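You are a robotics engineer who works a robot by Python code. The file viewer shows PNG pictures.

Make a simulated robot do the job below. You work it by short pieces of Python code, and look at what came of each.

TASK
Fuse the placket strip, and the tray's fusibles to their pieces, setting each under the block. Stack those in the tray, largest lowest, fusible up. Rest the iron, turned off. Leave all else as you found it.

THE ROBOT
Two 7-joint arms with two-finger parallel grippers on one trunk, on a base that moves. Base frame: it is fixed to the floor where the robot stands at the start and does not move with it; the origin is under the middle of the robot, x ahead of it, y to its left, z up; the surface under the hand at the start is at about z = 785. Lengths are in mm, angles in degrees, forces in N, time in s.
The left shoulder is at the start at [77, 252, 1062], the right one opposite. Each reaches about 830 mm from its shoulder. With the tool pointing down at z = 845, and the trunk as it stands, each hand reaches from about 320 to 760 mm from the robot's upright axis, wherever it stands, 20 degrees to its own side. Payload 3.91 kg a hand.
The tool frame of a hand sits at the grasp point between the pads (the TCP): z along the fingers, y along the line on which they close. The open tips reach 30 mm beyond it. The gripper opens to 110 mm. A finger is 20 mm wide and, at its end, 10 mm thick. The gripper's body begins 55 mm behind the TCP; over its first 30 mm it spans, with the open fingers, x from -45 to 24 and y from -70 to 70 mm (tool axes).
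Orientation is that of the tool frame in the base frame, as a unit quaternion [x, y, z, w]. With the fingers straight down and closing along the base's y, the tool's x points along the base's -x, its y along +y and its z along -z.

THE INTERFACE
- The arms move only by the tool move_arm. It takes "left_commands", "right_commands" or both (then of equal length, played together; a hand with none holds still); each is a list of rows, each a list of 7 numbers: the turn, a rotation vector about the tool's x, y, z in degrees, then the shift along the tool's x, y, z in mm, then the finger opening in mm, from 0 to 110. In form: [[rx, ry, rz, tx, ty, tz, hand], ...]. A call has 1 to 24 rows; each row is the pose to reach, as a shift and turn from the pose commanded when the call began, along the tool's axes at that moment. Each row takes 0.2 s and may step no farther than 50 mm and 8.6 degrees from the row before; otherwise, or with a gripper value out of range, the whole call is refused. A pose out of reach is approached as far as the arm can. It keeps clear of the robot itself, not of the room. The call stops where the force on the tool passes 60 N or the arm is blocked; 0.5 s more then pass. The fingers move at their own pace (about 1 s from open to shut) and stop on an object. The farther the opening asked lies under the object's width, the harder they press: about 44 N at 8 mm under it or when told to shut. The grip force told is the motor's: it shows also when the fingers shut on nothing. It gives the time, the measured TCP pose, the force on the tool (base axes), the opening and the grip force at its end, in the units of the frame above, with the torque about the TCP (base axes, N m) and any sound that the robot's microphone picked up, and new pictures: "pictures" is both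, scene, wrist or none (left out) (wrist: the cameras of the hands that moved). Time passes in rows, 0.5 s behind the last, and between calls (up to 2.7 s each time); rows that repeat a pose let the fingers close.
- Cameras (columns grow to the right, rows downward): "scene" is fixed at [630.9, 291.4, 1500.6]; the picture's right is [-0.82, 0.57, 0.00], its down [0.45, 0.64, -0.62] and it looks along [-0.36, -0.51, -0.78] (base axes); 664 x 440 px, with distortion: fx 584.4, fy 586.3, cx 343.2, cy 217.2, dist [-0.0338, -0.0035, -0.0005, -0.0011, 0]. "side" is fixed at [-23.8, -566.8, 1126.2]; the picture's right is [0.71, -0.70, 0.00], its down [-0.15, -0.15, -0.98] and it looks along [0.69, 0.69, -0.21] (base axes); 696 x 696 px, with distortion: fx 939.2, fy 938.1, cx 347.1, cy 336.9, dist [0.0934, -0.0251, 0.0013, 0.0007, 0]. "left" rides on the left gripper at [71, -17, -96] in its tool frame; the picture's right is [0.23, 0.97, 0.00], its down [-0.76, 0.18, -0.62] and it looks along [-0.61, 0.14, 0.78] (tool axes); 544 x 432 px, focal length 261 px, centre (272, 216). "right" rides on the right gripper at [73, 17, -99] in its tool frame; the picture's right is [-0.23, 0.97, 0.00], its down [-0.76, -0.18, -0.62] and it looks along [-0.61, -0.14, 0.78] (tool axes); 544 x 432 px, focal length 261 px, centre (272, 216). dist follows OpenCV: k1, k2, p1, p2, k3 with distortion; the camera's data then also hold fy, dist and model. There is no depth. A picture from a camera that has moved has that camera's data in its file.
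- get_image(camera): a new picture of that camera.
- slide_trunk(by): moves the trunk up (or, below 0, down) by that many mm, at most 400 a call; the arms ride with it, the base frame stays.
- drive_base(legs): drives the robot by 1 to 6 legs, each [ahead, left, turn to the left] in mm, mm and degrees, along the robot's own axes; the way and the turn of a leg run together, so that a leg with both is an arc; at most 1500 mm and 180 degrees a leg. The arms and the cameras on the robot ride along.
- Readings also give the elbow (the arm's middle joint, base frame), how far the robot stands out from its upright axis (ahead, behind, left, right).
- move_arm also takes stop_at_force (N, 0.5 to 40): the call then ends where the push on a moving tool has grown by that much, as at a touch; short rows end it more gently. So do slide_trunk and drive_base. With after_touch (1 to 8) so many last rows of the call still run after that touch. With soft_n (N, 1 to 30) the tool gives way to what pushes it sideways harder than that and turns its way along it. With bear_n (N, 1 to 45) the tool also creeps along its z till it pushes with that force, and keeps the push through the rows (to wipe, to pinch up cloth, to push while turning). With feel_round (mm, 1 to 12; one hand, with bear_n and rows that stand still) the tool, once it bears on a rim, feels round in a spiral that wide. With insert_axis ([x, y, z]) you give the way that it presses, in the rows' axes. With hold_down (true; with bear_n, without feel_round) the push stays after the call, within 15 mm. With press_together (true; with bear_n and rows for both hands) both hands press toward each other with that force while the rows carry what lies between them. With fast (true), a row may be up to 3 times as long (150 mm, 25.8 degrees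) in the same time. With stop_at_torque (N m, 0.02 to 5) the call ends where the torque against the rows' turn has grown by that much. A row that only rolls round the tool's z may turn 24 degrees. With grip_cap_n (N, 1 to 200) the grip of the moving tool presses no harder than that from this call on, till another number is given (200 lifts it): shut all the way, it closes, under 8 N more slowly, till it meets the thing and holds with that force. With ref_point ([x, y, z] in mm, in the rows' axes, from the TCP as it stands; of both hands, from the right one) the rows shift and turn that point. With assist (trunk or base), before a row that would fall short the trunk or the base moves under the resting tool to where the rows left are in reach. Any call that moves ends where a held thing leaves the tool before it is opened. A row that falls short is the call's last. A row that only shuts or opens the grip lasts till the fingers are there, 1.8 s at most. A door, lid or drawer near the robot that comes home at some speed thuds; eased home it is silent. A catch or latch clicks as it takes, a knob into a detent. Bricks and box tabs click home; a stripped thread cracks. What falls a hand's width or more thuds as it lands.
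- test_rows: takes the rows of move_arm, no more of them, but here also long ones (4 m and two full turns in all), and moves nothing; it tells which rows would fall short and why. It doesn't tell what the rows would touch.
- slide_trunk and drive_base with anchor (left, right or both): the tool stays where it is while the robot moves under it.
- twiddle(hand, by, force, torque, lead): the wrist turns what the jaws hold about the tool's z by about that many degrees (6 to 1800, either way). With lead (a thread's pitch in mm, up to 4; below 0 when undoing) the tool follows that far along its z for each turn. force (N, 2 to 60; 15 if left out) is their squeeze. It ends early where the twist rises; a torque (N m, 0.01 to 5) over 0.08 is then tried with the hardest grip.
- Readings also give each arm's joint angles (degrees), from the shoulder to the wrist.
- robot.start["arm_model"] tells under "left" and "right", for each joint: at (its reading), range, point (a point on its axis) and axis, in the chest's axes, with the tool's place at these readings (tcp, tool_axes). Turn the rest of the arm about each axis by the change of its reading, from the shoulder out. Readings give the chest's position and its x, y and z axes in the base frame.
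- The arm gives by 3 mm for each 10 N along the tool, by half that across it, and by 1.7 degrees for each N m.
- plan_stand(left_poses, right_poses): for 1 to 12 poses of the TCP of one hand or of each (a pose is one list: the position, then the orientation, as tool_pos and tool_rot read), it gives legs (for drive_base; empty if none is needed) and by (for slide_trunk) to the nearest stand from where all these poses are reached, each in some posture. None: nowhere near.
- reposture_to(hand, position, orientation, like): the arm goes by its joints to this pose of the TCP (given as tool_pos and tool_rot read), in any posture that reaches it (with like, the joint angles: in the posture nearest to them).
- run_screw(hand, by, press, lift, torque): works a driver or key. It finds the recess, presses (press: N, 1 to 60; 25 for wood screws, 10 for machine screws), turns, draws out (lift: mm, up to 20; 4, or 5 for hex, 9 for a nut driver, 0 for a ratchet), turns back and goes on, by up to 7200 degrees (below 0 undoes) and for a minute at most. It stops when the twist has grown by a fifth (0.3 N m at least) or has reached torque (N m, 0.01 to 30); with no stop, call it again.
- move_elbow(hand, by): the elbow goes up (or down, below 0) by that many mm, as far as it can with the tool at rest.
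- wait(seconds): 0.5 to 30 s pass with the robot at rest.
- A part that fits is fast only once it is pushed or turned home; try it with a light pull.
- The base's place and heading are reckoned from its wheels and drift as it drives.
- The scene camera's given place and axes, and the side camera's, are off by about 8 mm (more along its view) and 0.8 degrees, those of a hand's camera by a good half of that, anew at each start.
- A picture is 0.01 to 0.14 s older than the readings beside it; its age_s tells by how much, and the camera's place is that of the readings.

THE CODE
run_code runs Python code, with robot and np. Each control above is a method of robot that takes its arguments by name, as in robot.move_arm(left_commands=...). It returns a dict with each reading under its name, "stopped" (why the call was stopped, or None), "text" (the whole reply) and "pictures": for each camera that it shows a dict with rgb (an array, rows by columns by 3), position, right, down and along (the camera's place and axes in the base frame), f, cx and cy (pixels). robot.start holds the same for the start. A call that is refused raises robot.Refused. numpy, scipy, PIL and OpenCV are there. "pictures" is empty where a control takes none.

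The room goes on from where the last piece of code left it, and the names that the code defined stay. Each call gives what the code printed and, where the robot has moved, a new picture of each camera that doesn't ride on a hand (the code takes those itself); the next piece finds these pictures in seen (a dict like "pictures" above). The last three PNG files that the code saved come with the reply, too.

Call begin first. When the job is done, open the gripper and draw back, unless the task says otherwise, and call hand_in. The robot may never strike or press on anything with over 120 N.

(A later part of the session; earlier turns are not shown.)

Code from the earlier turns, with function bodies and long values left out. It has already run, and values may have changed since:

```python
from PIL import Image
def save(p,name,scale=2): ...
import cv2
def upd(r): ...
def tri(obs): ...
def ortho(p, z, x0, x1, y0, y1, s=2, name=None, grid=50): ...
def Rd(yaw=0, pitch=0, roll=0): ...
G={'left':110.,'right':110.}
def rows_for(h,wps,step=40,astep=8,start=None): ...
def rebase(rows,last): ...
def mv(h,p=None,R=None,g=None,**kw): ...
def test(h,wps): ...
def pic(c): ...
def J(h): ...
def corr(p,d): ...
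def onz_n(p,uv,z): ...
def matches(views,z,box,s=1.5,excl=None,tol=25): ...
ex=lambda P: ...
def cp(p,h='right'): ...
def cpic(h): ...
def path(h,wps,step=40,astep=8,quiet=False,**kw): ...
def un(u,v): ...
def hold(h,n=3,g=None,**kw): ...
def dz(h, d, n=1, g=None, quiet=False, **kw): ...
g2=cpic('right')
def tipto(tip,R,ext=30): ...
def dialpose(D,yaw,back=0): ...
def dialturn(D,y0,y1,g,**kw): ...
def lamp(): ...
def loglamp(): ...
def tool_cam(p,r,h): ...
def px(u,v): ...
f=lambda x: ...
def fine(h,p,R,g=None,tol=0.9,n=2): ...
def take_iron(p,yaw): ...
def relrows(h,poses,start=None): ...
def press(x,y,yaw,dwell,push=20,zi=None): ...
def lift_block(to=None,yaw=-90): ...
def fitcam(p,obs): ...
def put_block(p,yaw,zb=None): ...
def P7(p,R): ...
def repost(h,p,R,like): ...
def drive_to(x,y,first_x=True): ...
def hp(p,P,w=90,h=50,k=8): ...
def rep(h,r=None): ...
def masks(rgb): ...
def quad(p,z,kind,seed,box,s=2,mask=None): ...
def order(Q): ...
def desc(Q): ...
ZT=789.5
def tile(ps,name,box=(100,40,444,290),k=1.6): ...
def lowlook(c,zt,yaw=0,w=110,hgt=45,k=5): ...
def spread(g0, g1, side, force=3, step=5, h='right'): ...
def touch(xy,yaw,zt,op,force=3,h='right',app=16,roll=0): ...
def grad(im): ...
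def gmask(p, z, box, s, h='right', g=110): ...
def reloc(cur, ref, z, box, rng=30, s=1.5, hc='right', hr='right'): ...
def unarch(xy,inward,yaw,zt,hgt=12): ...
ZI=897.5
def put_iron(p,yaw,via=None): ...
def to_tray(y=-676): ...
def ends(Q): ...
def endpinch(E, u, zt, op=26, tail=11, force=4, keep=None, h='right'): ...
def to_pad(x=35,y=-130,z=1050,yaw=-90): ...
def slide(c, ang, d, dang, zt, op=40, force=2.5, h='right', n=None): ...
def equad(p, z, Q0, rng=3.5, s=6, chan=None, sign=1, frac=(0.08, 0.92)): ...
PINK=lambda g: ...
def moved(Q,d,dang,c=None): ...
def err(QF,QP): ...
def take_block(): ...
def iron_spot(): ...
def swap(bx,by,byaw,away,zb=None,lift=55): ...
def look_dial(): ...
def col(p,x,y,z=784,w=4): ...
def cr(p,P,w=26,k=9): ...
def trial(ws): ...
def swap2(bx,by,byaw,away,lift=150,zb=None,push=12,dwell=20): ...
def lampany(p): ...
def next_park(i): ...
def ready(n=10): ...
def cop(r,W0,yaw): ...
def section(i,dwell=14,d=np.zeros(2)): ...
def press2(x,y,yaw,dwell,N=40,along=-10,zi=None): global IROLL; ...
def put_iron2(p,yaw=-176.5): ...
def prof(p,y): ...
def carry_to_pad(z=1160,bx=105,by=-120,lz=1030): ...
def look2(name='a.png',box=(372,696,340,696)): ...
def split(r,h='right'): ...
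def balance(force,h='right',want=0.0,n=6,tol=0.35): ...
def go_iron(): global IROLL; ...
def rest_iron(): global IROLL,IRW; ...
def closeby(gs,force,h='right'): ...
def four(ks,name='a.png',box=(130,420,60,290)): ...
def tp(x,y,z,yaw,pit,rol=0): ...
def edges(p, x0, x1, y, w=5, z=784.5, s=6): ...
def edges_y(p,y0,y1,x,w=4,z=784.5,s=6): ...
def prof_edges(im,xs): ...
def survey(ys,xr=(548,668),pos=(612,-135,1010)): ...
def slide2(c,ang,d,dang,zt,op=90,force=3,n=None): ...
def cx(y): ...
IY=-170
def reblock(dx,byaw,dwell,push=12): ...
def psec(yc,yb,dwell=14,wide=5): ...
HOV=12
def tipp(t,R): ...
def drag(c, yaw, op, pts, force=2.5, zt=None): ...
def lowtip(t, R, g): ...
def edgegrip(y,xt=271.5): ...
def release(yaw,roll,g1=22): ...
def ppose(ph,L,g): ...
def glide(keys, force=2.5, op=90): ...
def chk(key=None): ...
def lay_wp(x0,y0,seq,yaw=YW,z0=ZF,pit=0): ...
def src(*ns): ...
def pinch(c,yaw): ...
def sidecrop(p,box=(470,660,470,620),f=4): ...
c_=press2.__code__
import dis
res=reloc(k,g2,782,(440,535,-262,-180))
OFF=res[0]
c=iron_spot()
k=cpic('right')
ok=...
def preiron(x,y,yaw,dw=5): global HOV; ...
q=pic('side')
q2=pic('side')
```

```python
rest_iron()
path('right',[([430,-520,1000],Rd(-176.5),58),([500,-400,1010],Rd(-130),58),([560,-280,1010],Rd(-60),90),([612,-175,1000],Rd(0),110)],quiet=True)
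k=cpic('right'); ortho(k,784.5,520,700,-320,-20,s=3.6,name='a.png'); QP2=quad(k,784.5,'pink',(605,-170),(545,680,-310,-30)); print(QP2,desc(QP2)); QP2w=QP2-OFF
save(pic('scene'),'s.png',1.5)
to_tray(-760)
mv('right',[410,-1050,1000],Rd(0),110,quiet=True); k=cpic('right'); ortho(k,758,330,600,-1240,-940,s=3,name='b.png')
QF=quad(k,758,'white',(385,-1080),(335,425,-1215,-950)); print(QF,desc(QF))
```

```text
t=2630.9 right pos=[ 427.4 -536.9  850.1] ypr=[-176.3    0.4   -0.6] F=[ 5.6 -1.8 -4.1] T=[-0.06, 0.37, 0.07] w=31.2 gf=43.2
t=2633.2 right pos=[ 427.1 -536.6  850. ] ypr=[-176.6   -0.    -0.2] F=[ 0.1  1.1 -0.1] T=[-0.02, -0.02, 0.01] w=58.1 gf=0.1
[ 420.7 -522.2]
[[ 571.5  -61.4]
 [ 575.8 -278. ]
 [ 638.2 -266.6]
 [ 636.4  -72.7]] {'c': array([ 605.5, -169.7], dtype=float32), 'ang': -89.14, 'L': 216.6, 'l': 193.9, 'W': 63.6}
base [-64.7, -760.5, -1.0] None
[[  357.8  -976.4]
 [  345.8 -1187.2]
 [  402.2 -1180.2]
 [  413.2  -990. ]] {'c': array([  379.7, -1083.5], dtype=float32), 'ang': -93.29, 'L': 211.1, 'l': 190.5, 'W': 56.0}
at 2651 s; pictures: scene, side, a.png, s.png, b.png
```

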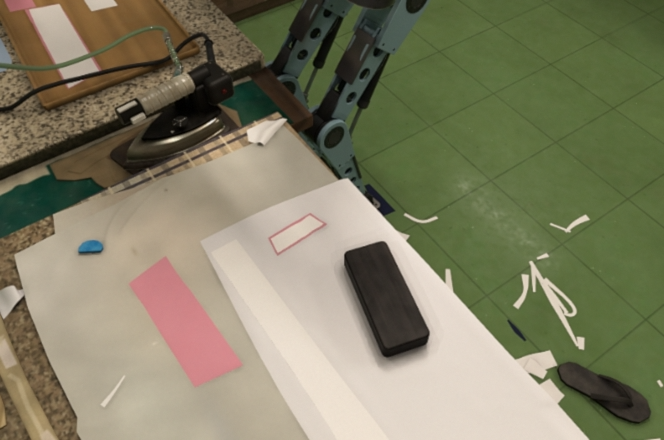

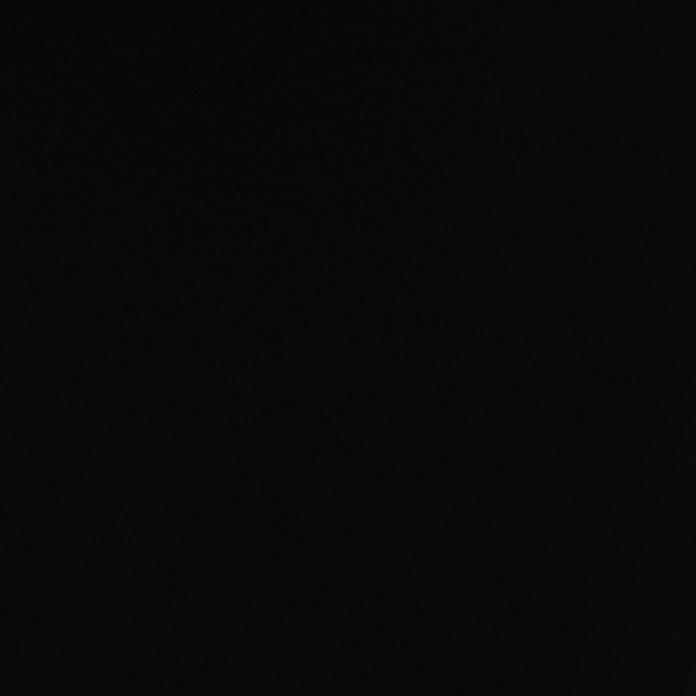

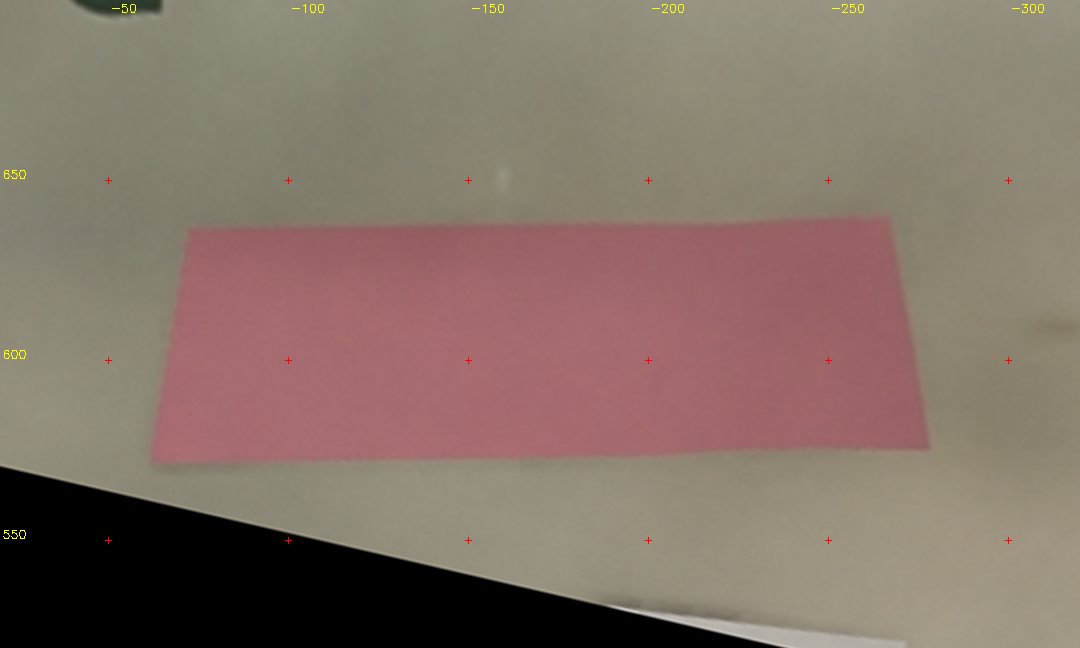

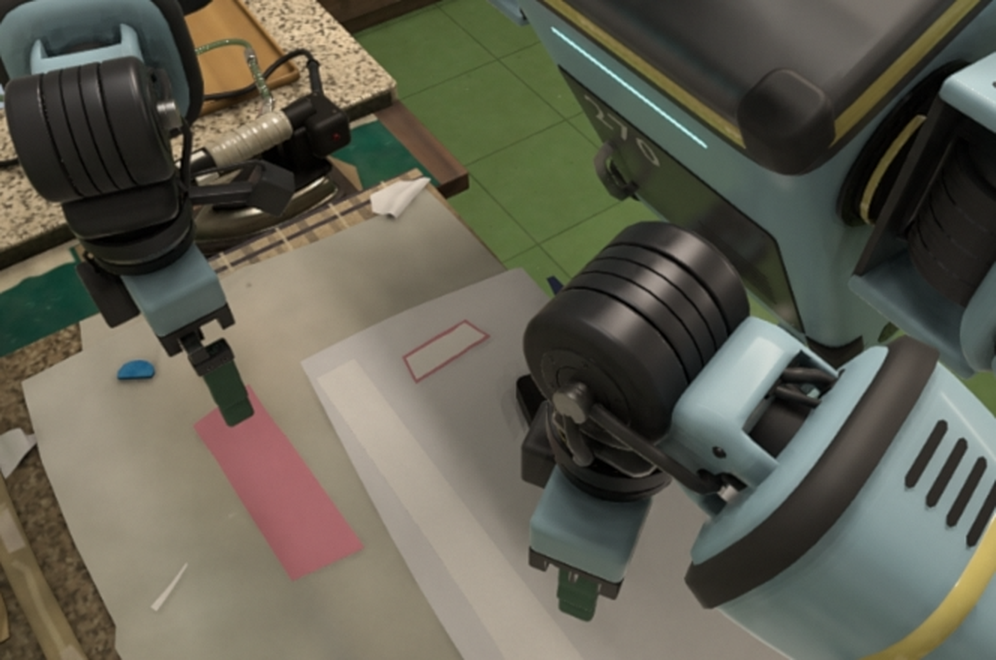

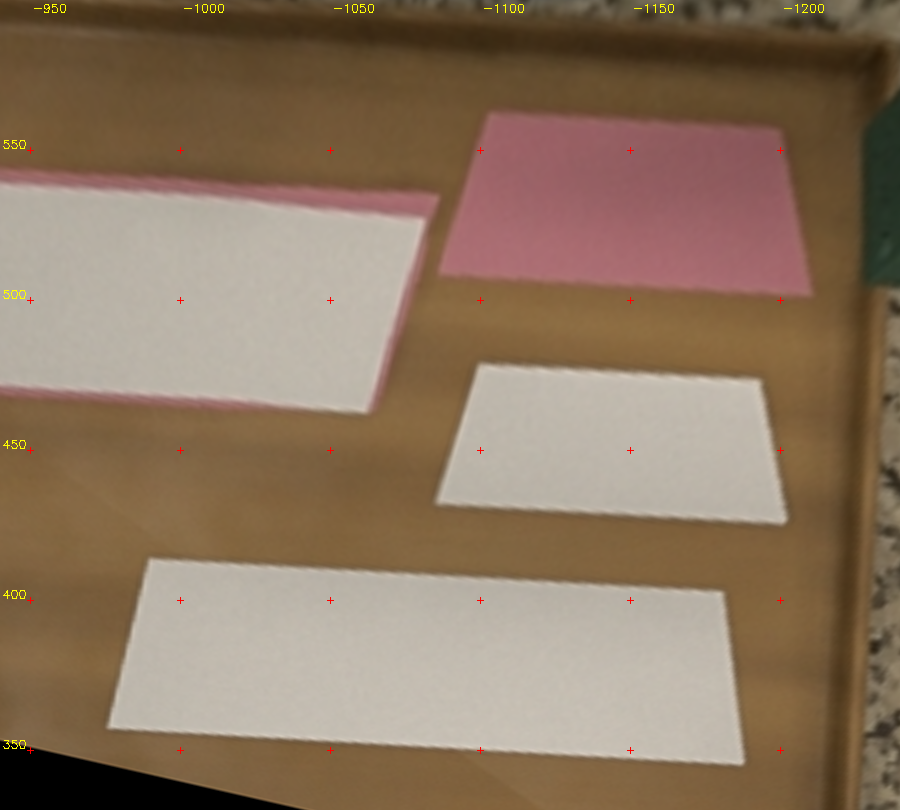

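```python
ks=pinch(np.array([376,-1147.8]),-3.3)
closeby([12,8,8],5); ks.append(cpic('right')); four(ks,'a.png')
```

```text
t=2653.5 right pos=[  375.  -1149.5   858.6] ypr=[-3.4  0.5 -0.3] F=[-0.3 -0.2  0.3] T=[0.0, 0.01, 0.0] w=39.3 gf=0.1
t=2658.8 right pos=[  377.  -1146.4   791.2] ypr=[-3.4 -0.   0.1] F=[-0.1 -0.4  5.3] T=[-0.11, 0.04, 0.02] w=39.3 gf=0.1
split [-0.51, 1.07, 0.38, -1.14, 1.05, -0.33] t=2664.8 right pos=[  377.3 -1146.6   791. ] ypr=[-3.3 -0.1  0.1] F=[-0.7 -0.3  6.2] T=[-0.06, 0.03, 0.0] w=39.6 gf=0.0
t=2666.4 right pos=[  377.  -1146.6   791. ] ypr=[-3.6  0.1  0. ] F=[ 0.2 -2.2  5.4] T=[-0.05, 0.0, 0.01] w=27.7 gf=0.3
t=2668.5 right pos=[  377.2 -1146.9   791.1] ypr=[-3.6  0.2  0. ] F=[0.3 0.7 3.6] T=[-0.05, -0.01, -0.01] w=16.0 gf=0.5
t=2670.0 right pos=[  378.1 -1146.4   793.3] ypr=[-3.4  0.3  0.2] F=[-0.8  0.8  0.6] T=[-0.03, 0.01, 0.03] w=8.4 gf=0.1
   >> stopped in row 3 (right hand): the held thing left the tool; the commanded pose is now the measured one
at 2670 s; pictures: scene, side, a.png
```

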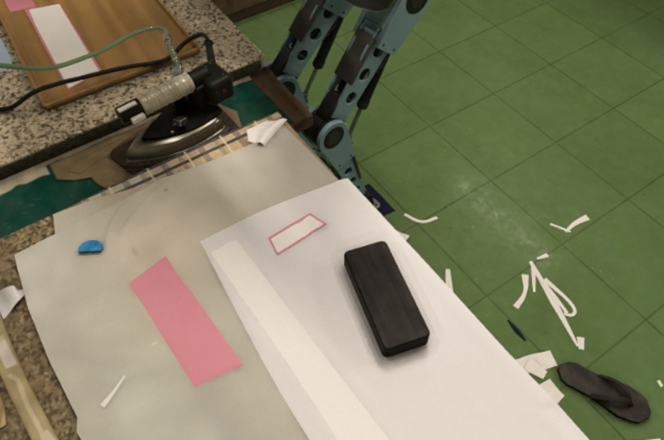

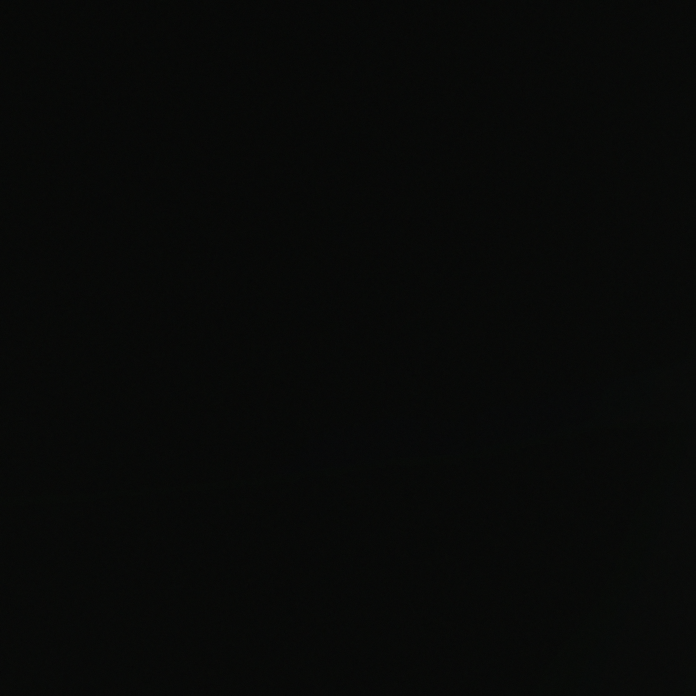

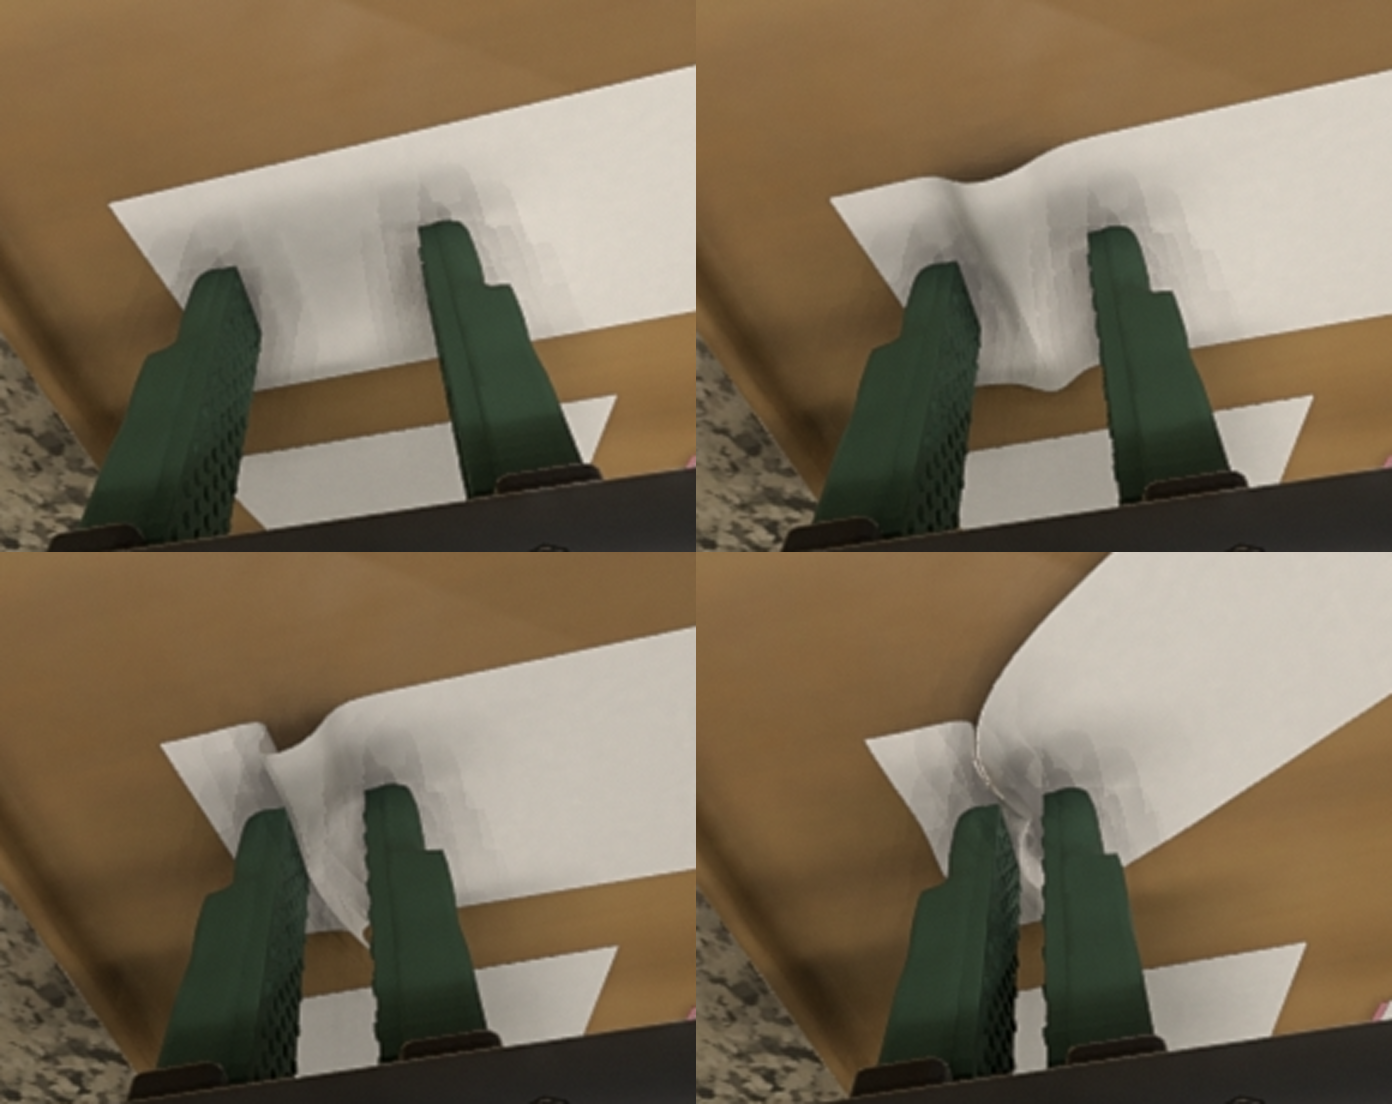

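```python
upd(robot.wait(seconds=1)); rep('right'); k=cpic('right'); save(k,'r.png',2)
Image.fromarray(cv2.resize(k['rgb'][90:240,180:350],None,fx=6,fy=6,interpolation=cv2.INTER_CUBIC)).save('a.png'); save(cpic('left'),'l.png',1.5)
```

```text
t=2671.0 right pos=[  378.4 -1146.4   793.2] ypr=[-3.4  0.3  0.2] F=[-0.1 -0.1 -0.2] T=[-0.01, -0.01, 0.03] w=8.4 gf=0.3
at 2671 s; pictures: scene, side, r.png, a.png, l.png
```

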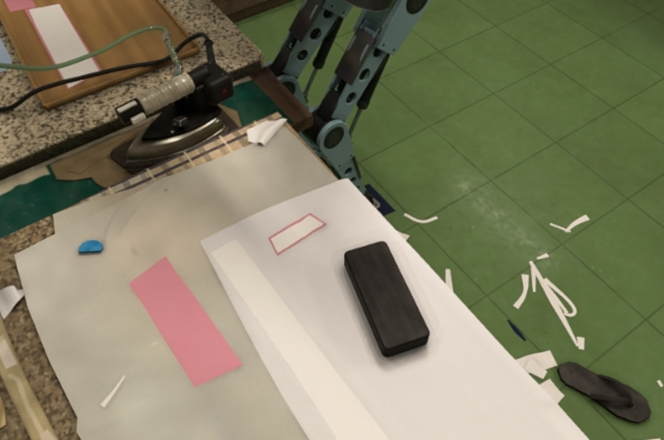

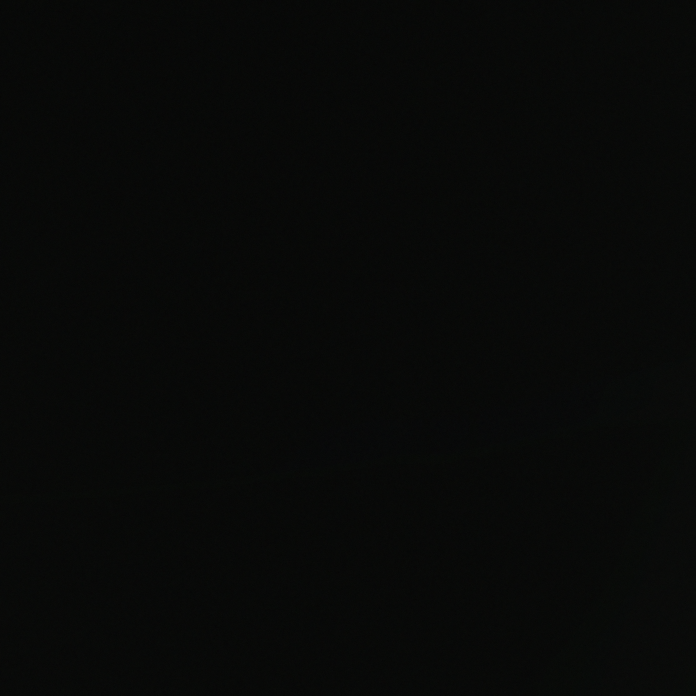

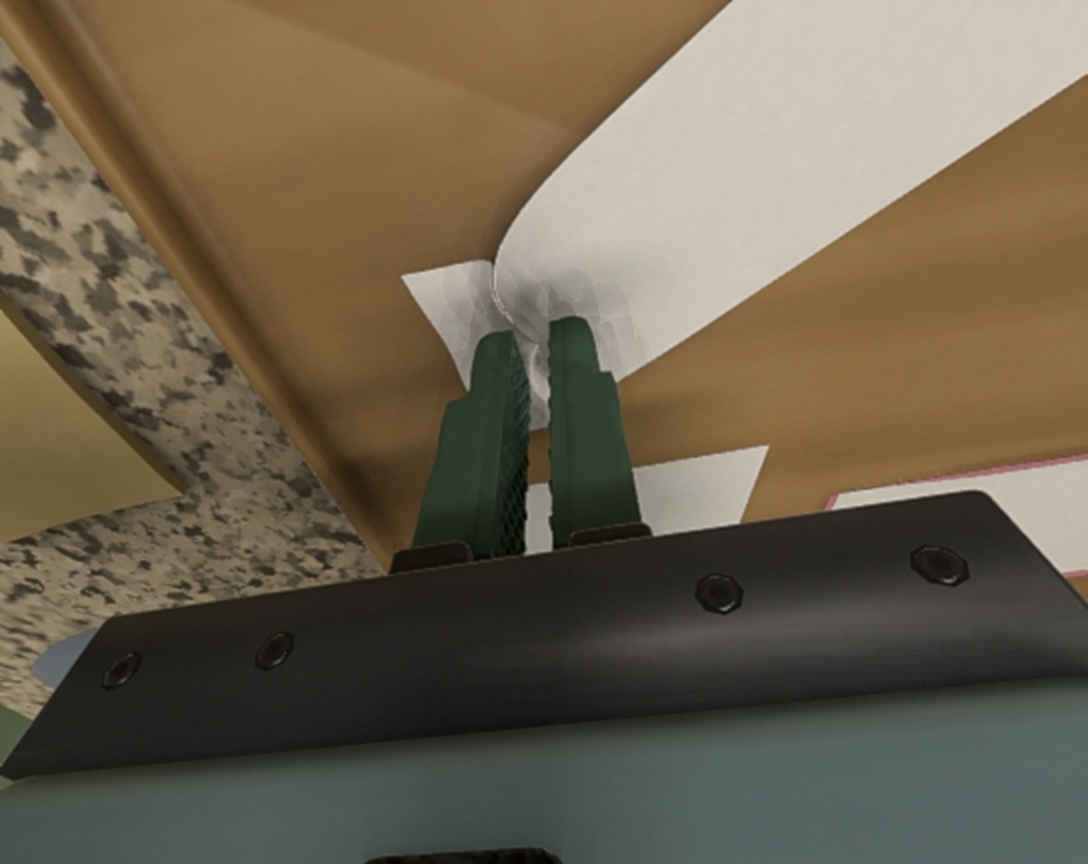

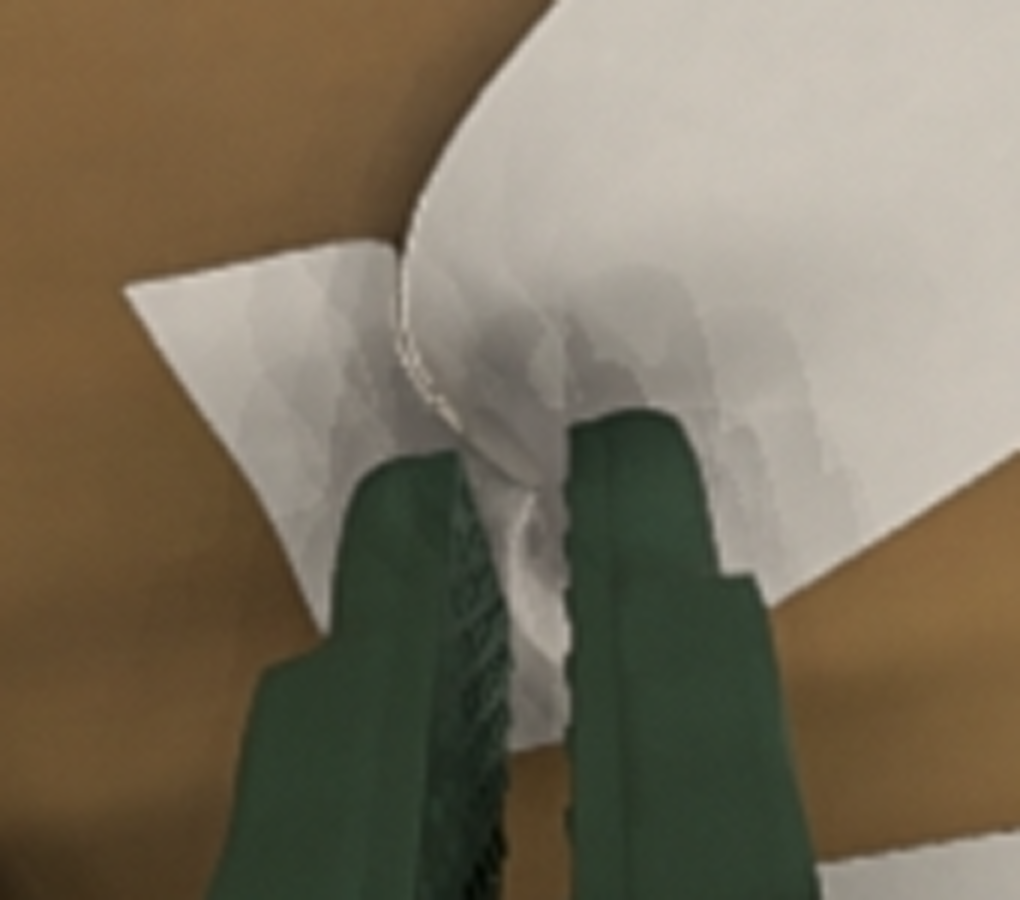

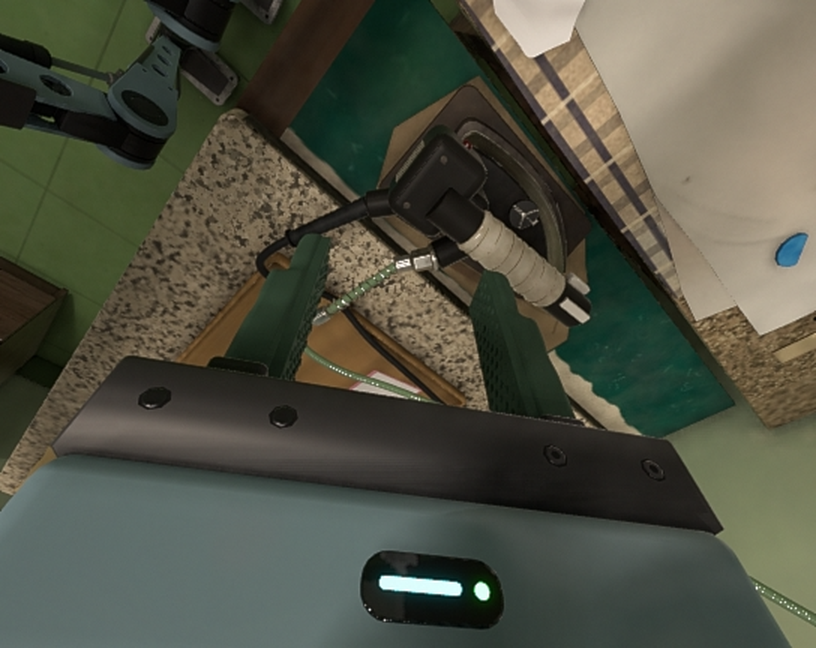

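```python
upd(robot.move_arm(right_commands=[[0,0,0,0,0,0,12],[0,0,0,0,0,1,14],[0,0,0,0,0,1.5,14]])); G['right']=14; ks=[cpic('right')]
upd(robot.move_arm(right_commands=[[0,0,0,0,0,0,14]]*3,bear_n=3)); rep('right')
spread(14,26,0,force=3,step=4); ks.append(cpic('right'))
spread(26,38,0,force=3,step=4); ks.append(cpic('right'))
dz('right',4,2,quiet=True); dz('right',25,2,quiet=True); ks.append(cpic('right')); four(ks,'a.png')
mv('right',[390,-1080,960],Rd(0),110,quiet=True); k=cpic('right'); ortho(k,758,290,490,-1240,-940,s=3.6,name='b.png')
```

```text
t=2673.0 right pos=[  378.1 -1146.9   791.2] ypr=[-3.4  0.4  0.4] F=[-0.4 -0.3  2.9] T=[-0.07, 0.0, 0.04] w=13.3 gf=0.3
t=2678.8 right pos=[  377.8 -1146.7   791.1] ypr=[-3.4  0.5  0. ] F=[0.4 1.2 1.8] T=[-0.03, -0.01, 0.01] w=25.9 gf=0.1
t=2680.0 right pos=[  377.8 -1146.5   791.1] ypr=[-3.3 -0.1  0.2] F=[0.3 1.7 2. ] T=[-0.06, 0.0, -0.03] w=37.9 gf=0.1
at 2684 s; pictures: scene, side, a.png, b.png
```

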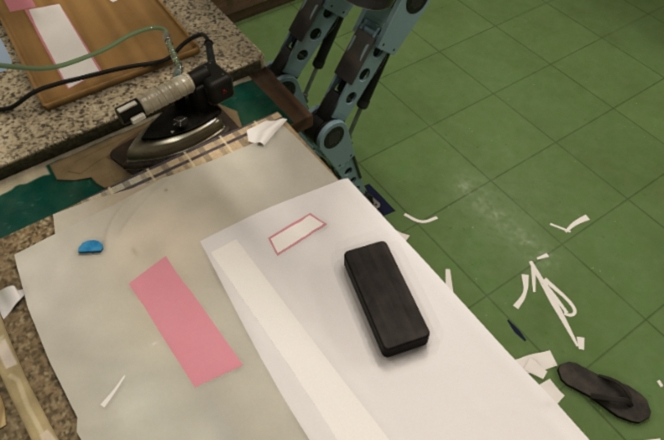

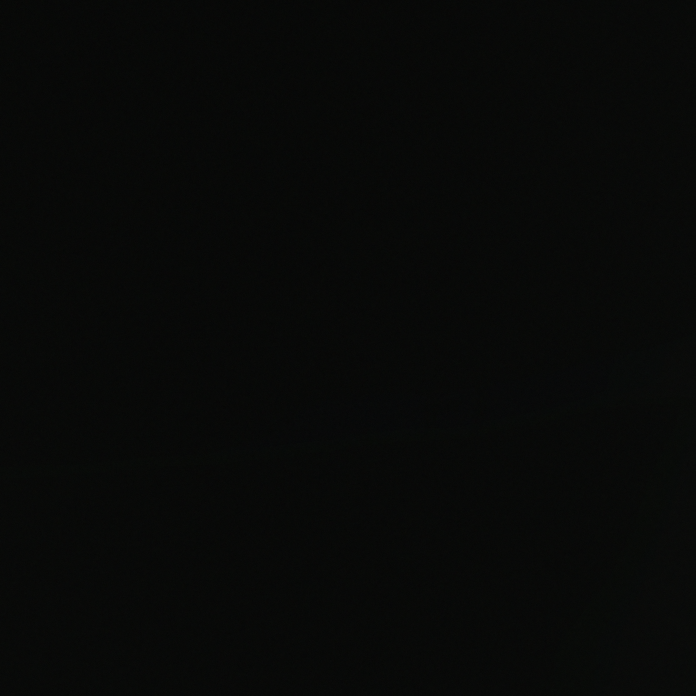

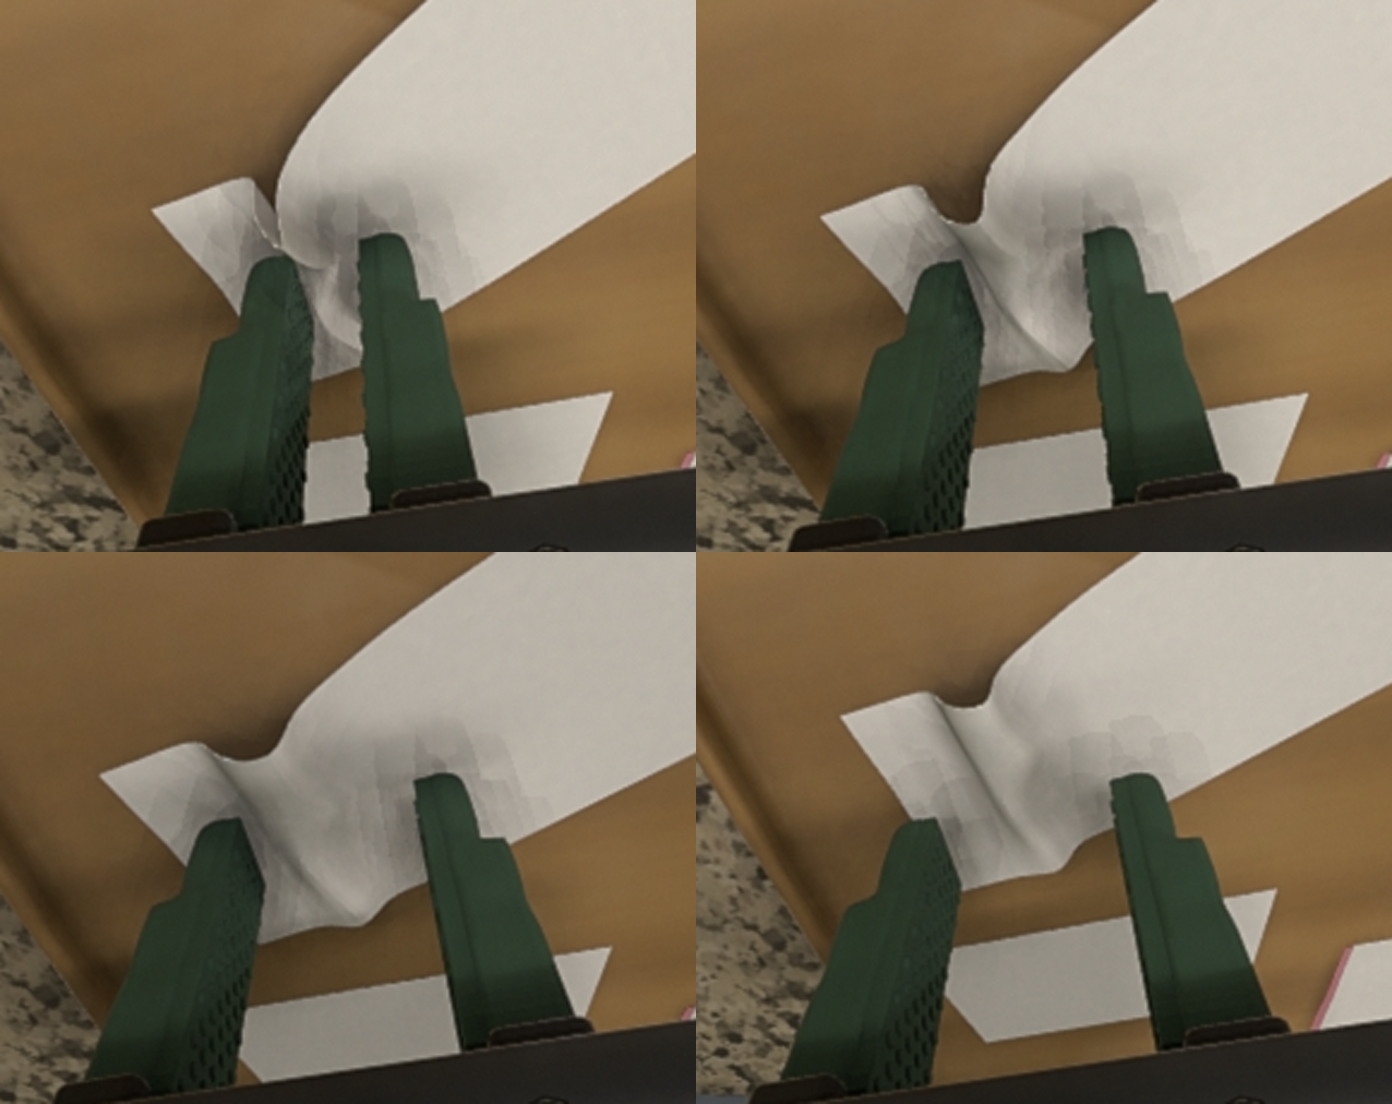

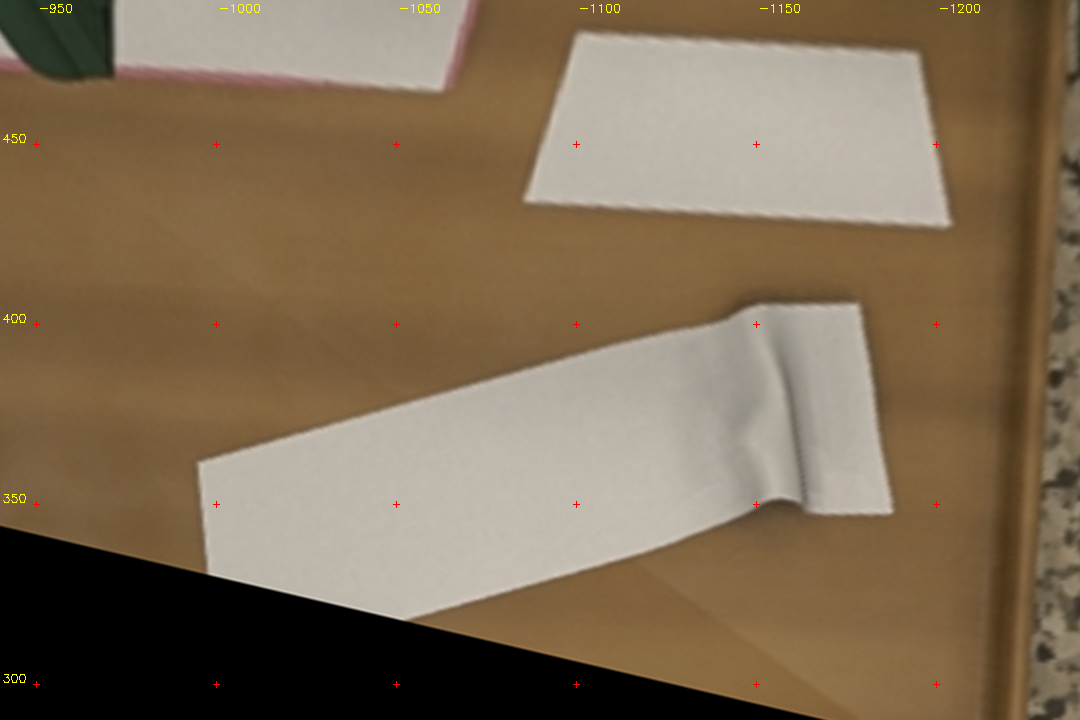

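```python
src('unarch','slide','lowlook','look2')
mv('right',[415,-1150,835],Rd(0),110,quiet=True); k=cpic('right'); save(k,'r.png',2)
```

```text
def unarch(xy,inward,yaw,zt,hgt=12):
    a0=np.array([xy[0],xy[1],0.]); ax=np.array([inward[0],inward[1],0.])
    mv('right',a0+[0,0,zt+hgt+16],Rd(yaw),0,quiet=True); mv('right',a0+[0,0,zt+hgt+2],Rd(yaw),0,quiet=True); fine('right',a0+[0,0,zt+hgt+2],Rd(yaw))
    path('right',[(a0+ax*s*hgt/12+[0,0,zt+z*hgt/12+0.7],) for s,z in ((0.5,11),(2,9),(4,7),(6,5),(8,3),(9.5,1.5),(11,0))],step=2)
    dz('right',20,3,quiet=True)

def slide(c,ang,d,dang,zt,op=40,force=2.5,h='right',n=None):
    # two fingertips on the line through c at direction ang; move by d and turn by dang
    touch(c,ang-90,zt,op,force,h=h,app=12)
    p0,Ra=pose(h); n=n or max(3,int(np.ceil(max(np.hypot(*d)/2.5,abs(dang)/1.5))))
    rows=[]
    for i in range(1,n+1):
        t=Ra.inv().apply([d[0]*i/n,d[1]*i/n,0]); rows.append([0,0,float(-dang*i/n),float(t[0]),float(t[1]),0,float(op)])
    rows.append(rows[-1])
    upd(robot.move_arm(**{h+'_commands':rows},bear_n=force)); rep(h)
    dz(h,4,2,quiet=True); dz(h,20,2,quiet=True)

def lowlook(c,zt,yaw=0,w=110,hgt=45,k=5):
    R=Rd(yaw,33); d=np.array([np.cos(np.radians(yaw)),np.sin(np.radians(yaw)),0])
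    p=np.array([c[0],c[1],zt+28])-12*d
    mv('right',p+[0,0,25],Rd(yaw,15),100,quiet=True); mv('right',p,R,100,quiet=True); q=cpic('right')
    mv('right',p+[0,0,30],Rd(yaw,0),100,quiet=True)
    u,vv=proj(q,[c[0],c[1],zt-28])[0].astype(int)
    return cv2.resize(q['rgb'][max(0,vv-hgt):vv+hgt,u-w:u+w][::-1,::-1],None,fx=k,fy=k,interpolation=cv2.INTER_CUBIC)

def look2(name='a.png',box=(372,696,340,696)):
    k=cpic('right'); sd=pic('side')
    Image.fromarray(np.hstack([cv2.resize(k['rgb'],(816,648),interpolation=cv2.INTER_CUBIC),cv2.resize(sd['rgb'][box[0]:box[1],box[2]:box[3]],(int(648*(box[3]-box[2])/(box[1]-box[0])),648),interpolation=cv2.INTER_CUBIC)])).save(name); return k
at 2685 s; pictures: scene, side, r.png
```

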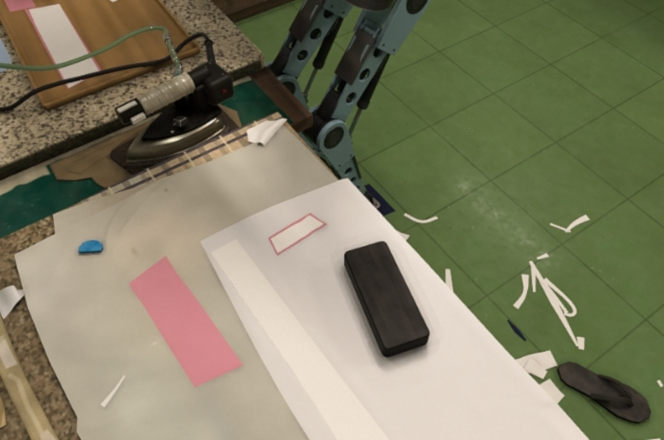

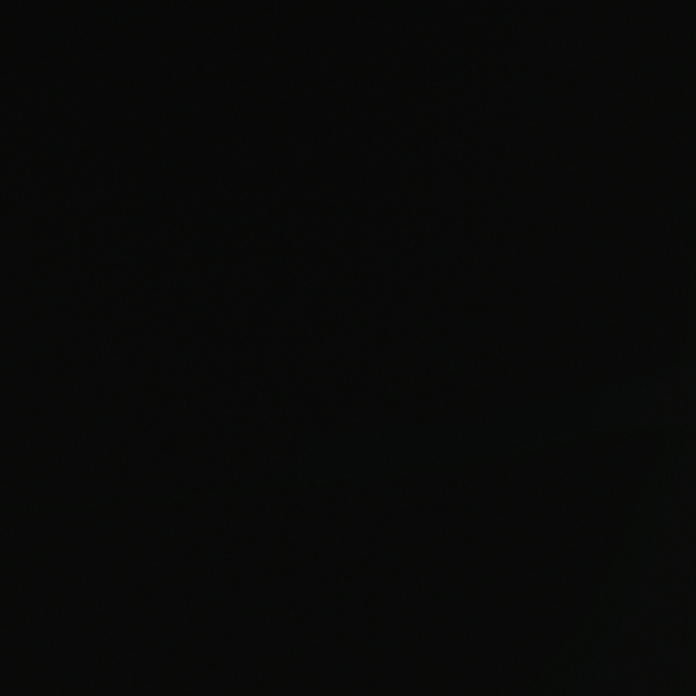

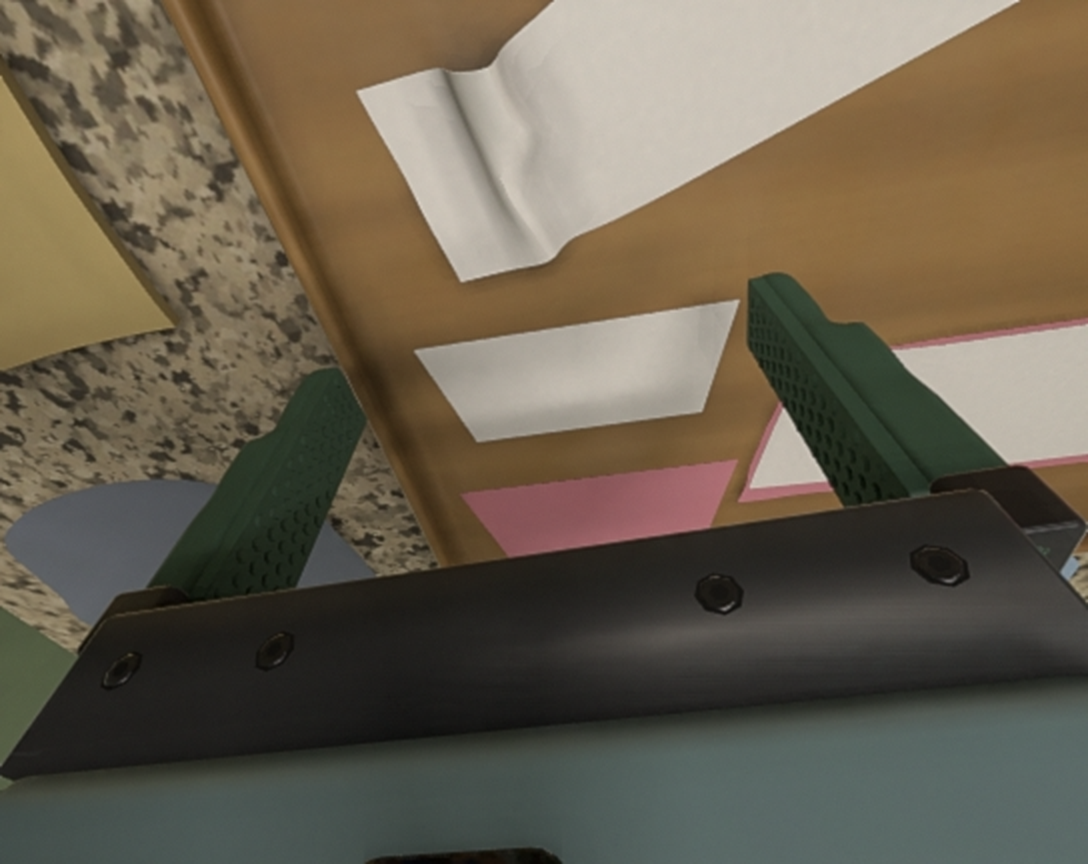

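```python
c=np.array([351,-1146.]); mv('right',[c[0],c[1],ZT+45],Rd(10),45,quiet=True); hold('right',2,45)
touch(c,10,ZT+1.2,45,2.5,app=14); ks=[cpic('right')]
balance(4,tol=0.5,n=3)
spread(45,53,-1,force=3,step=4); ks.append(cpic('right'))
spread(53,60,-1,force=3,step=3.5); ks.append(cpic('right'))
dz('right',4,2,quiet=True); dz('right',25,2,quiet=True); ks.append(cpic('right')); four(ks,'a.png')
mv('right',[375,-1080,960],Rd(0),110,quiet=True); k=cpic('right'); ortho(k,758,290,490,-1240,-940,s=3.6,name='b.png')
```

```text
t=2686.2 right pos=[  352.5 -1144.5   836.1] ypr=[ 9.8 -0.1  0.2] F=[1.  0.5 0.5] T=[-0.01, -0.04, 0.02] w=44.5 gf=0.1
t=2690.8 right pos=[  350.  -1145.5   791.4] ypr=[ 9.9  0.1 -0. ] F=[-0.5 -0.3  6.1] T=[-0.02, 0.01, -0.01] w=44.8 gf=0.1
split [-0.47] t=2691.9 right pos=[  350.  -1145.5   791.5] ypr=[ 9.9  0.1 -0. ] F=[-0.3  0.   2.4] T=[-0.03, 0.0, 0.01] w=44.7 gf=0.1
t=2692.8 right pos=[  350.3 -1149.4   791.3] ypr=[ 9.9  0.1 -0. ] F=[-0.6  0.4  2.9] T=[-0.03, 0.01, -0.02] w=52.4 gf=0.0
t=2693.6 right pos=[  351.9 -1152.1   791. ] ypr=[10.1  0.2 -0. ] F=[0.5 0.6 2.1] T=[0.0, -0.01, -0.01] w=59.5 gf=0.1
at 2697 s; pictures: scene, side, a.png, b.png
```

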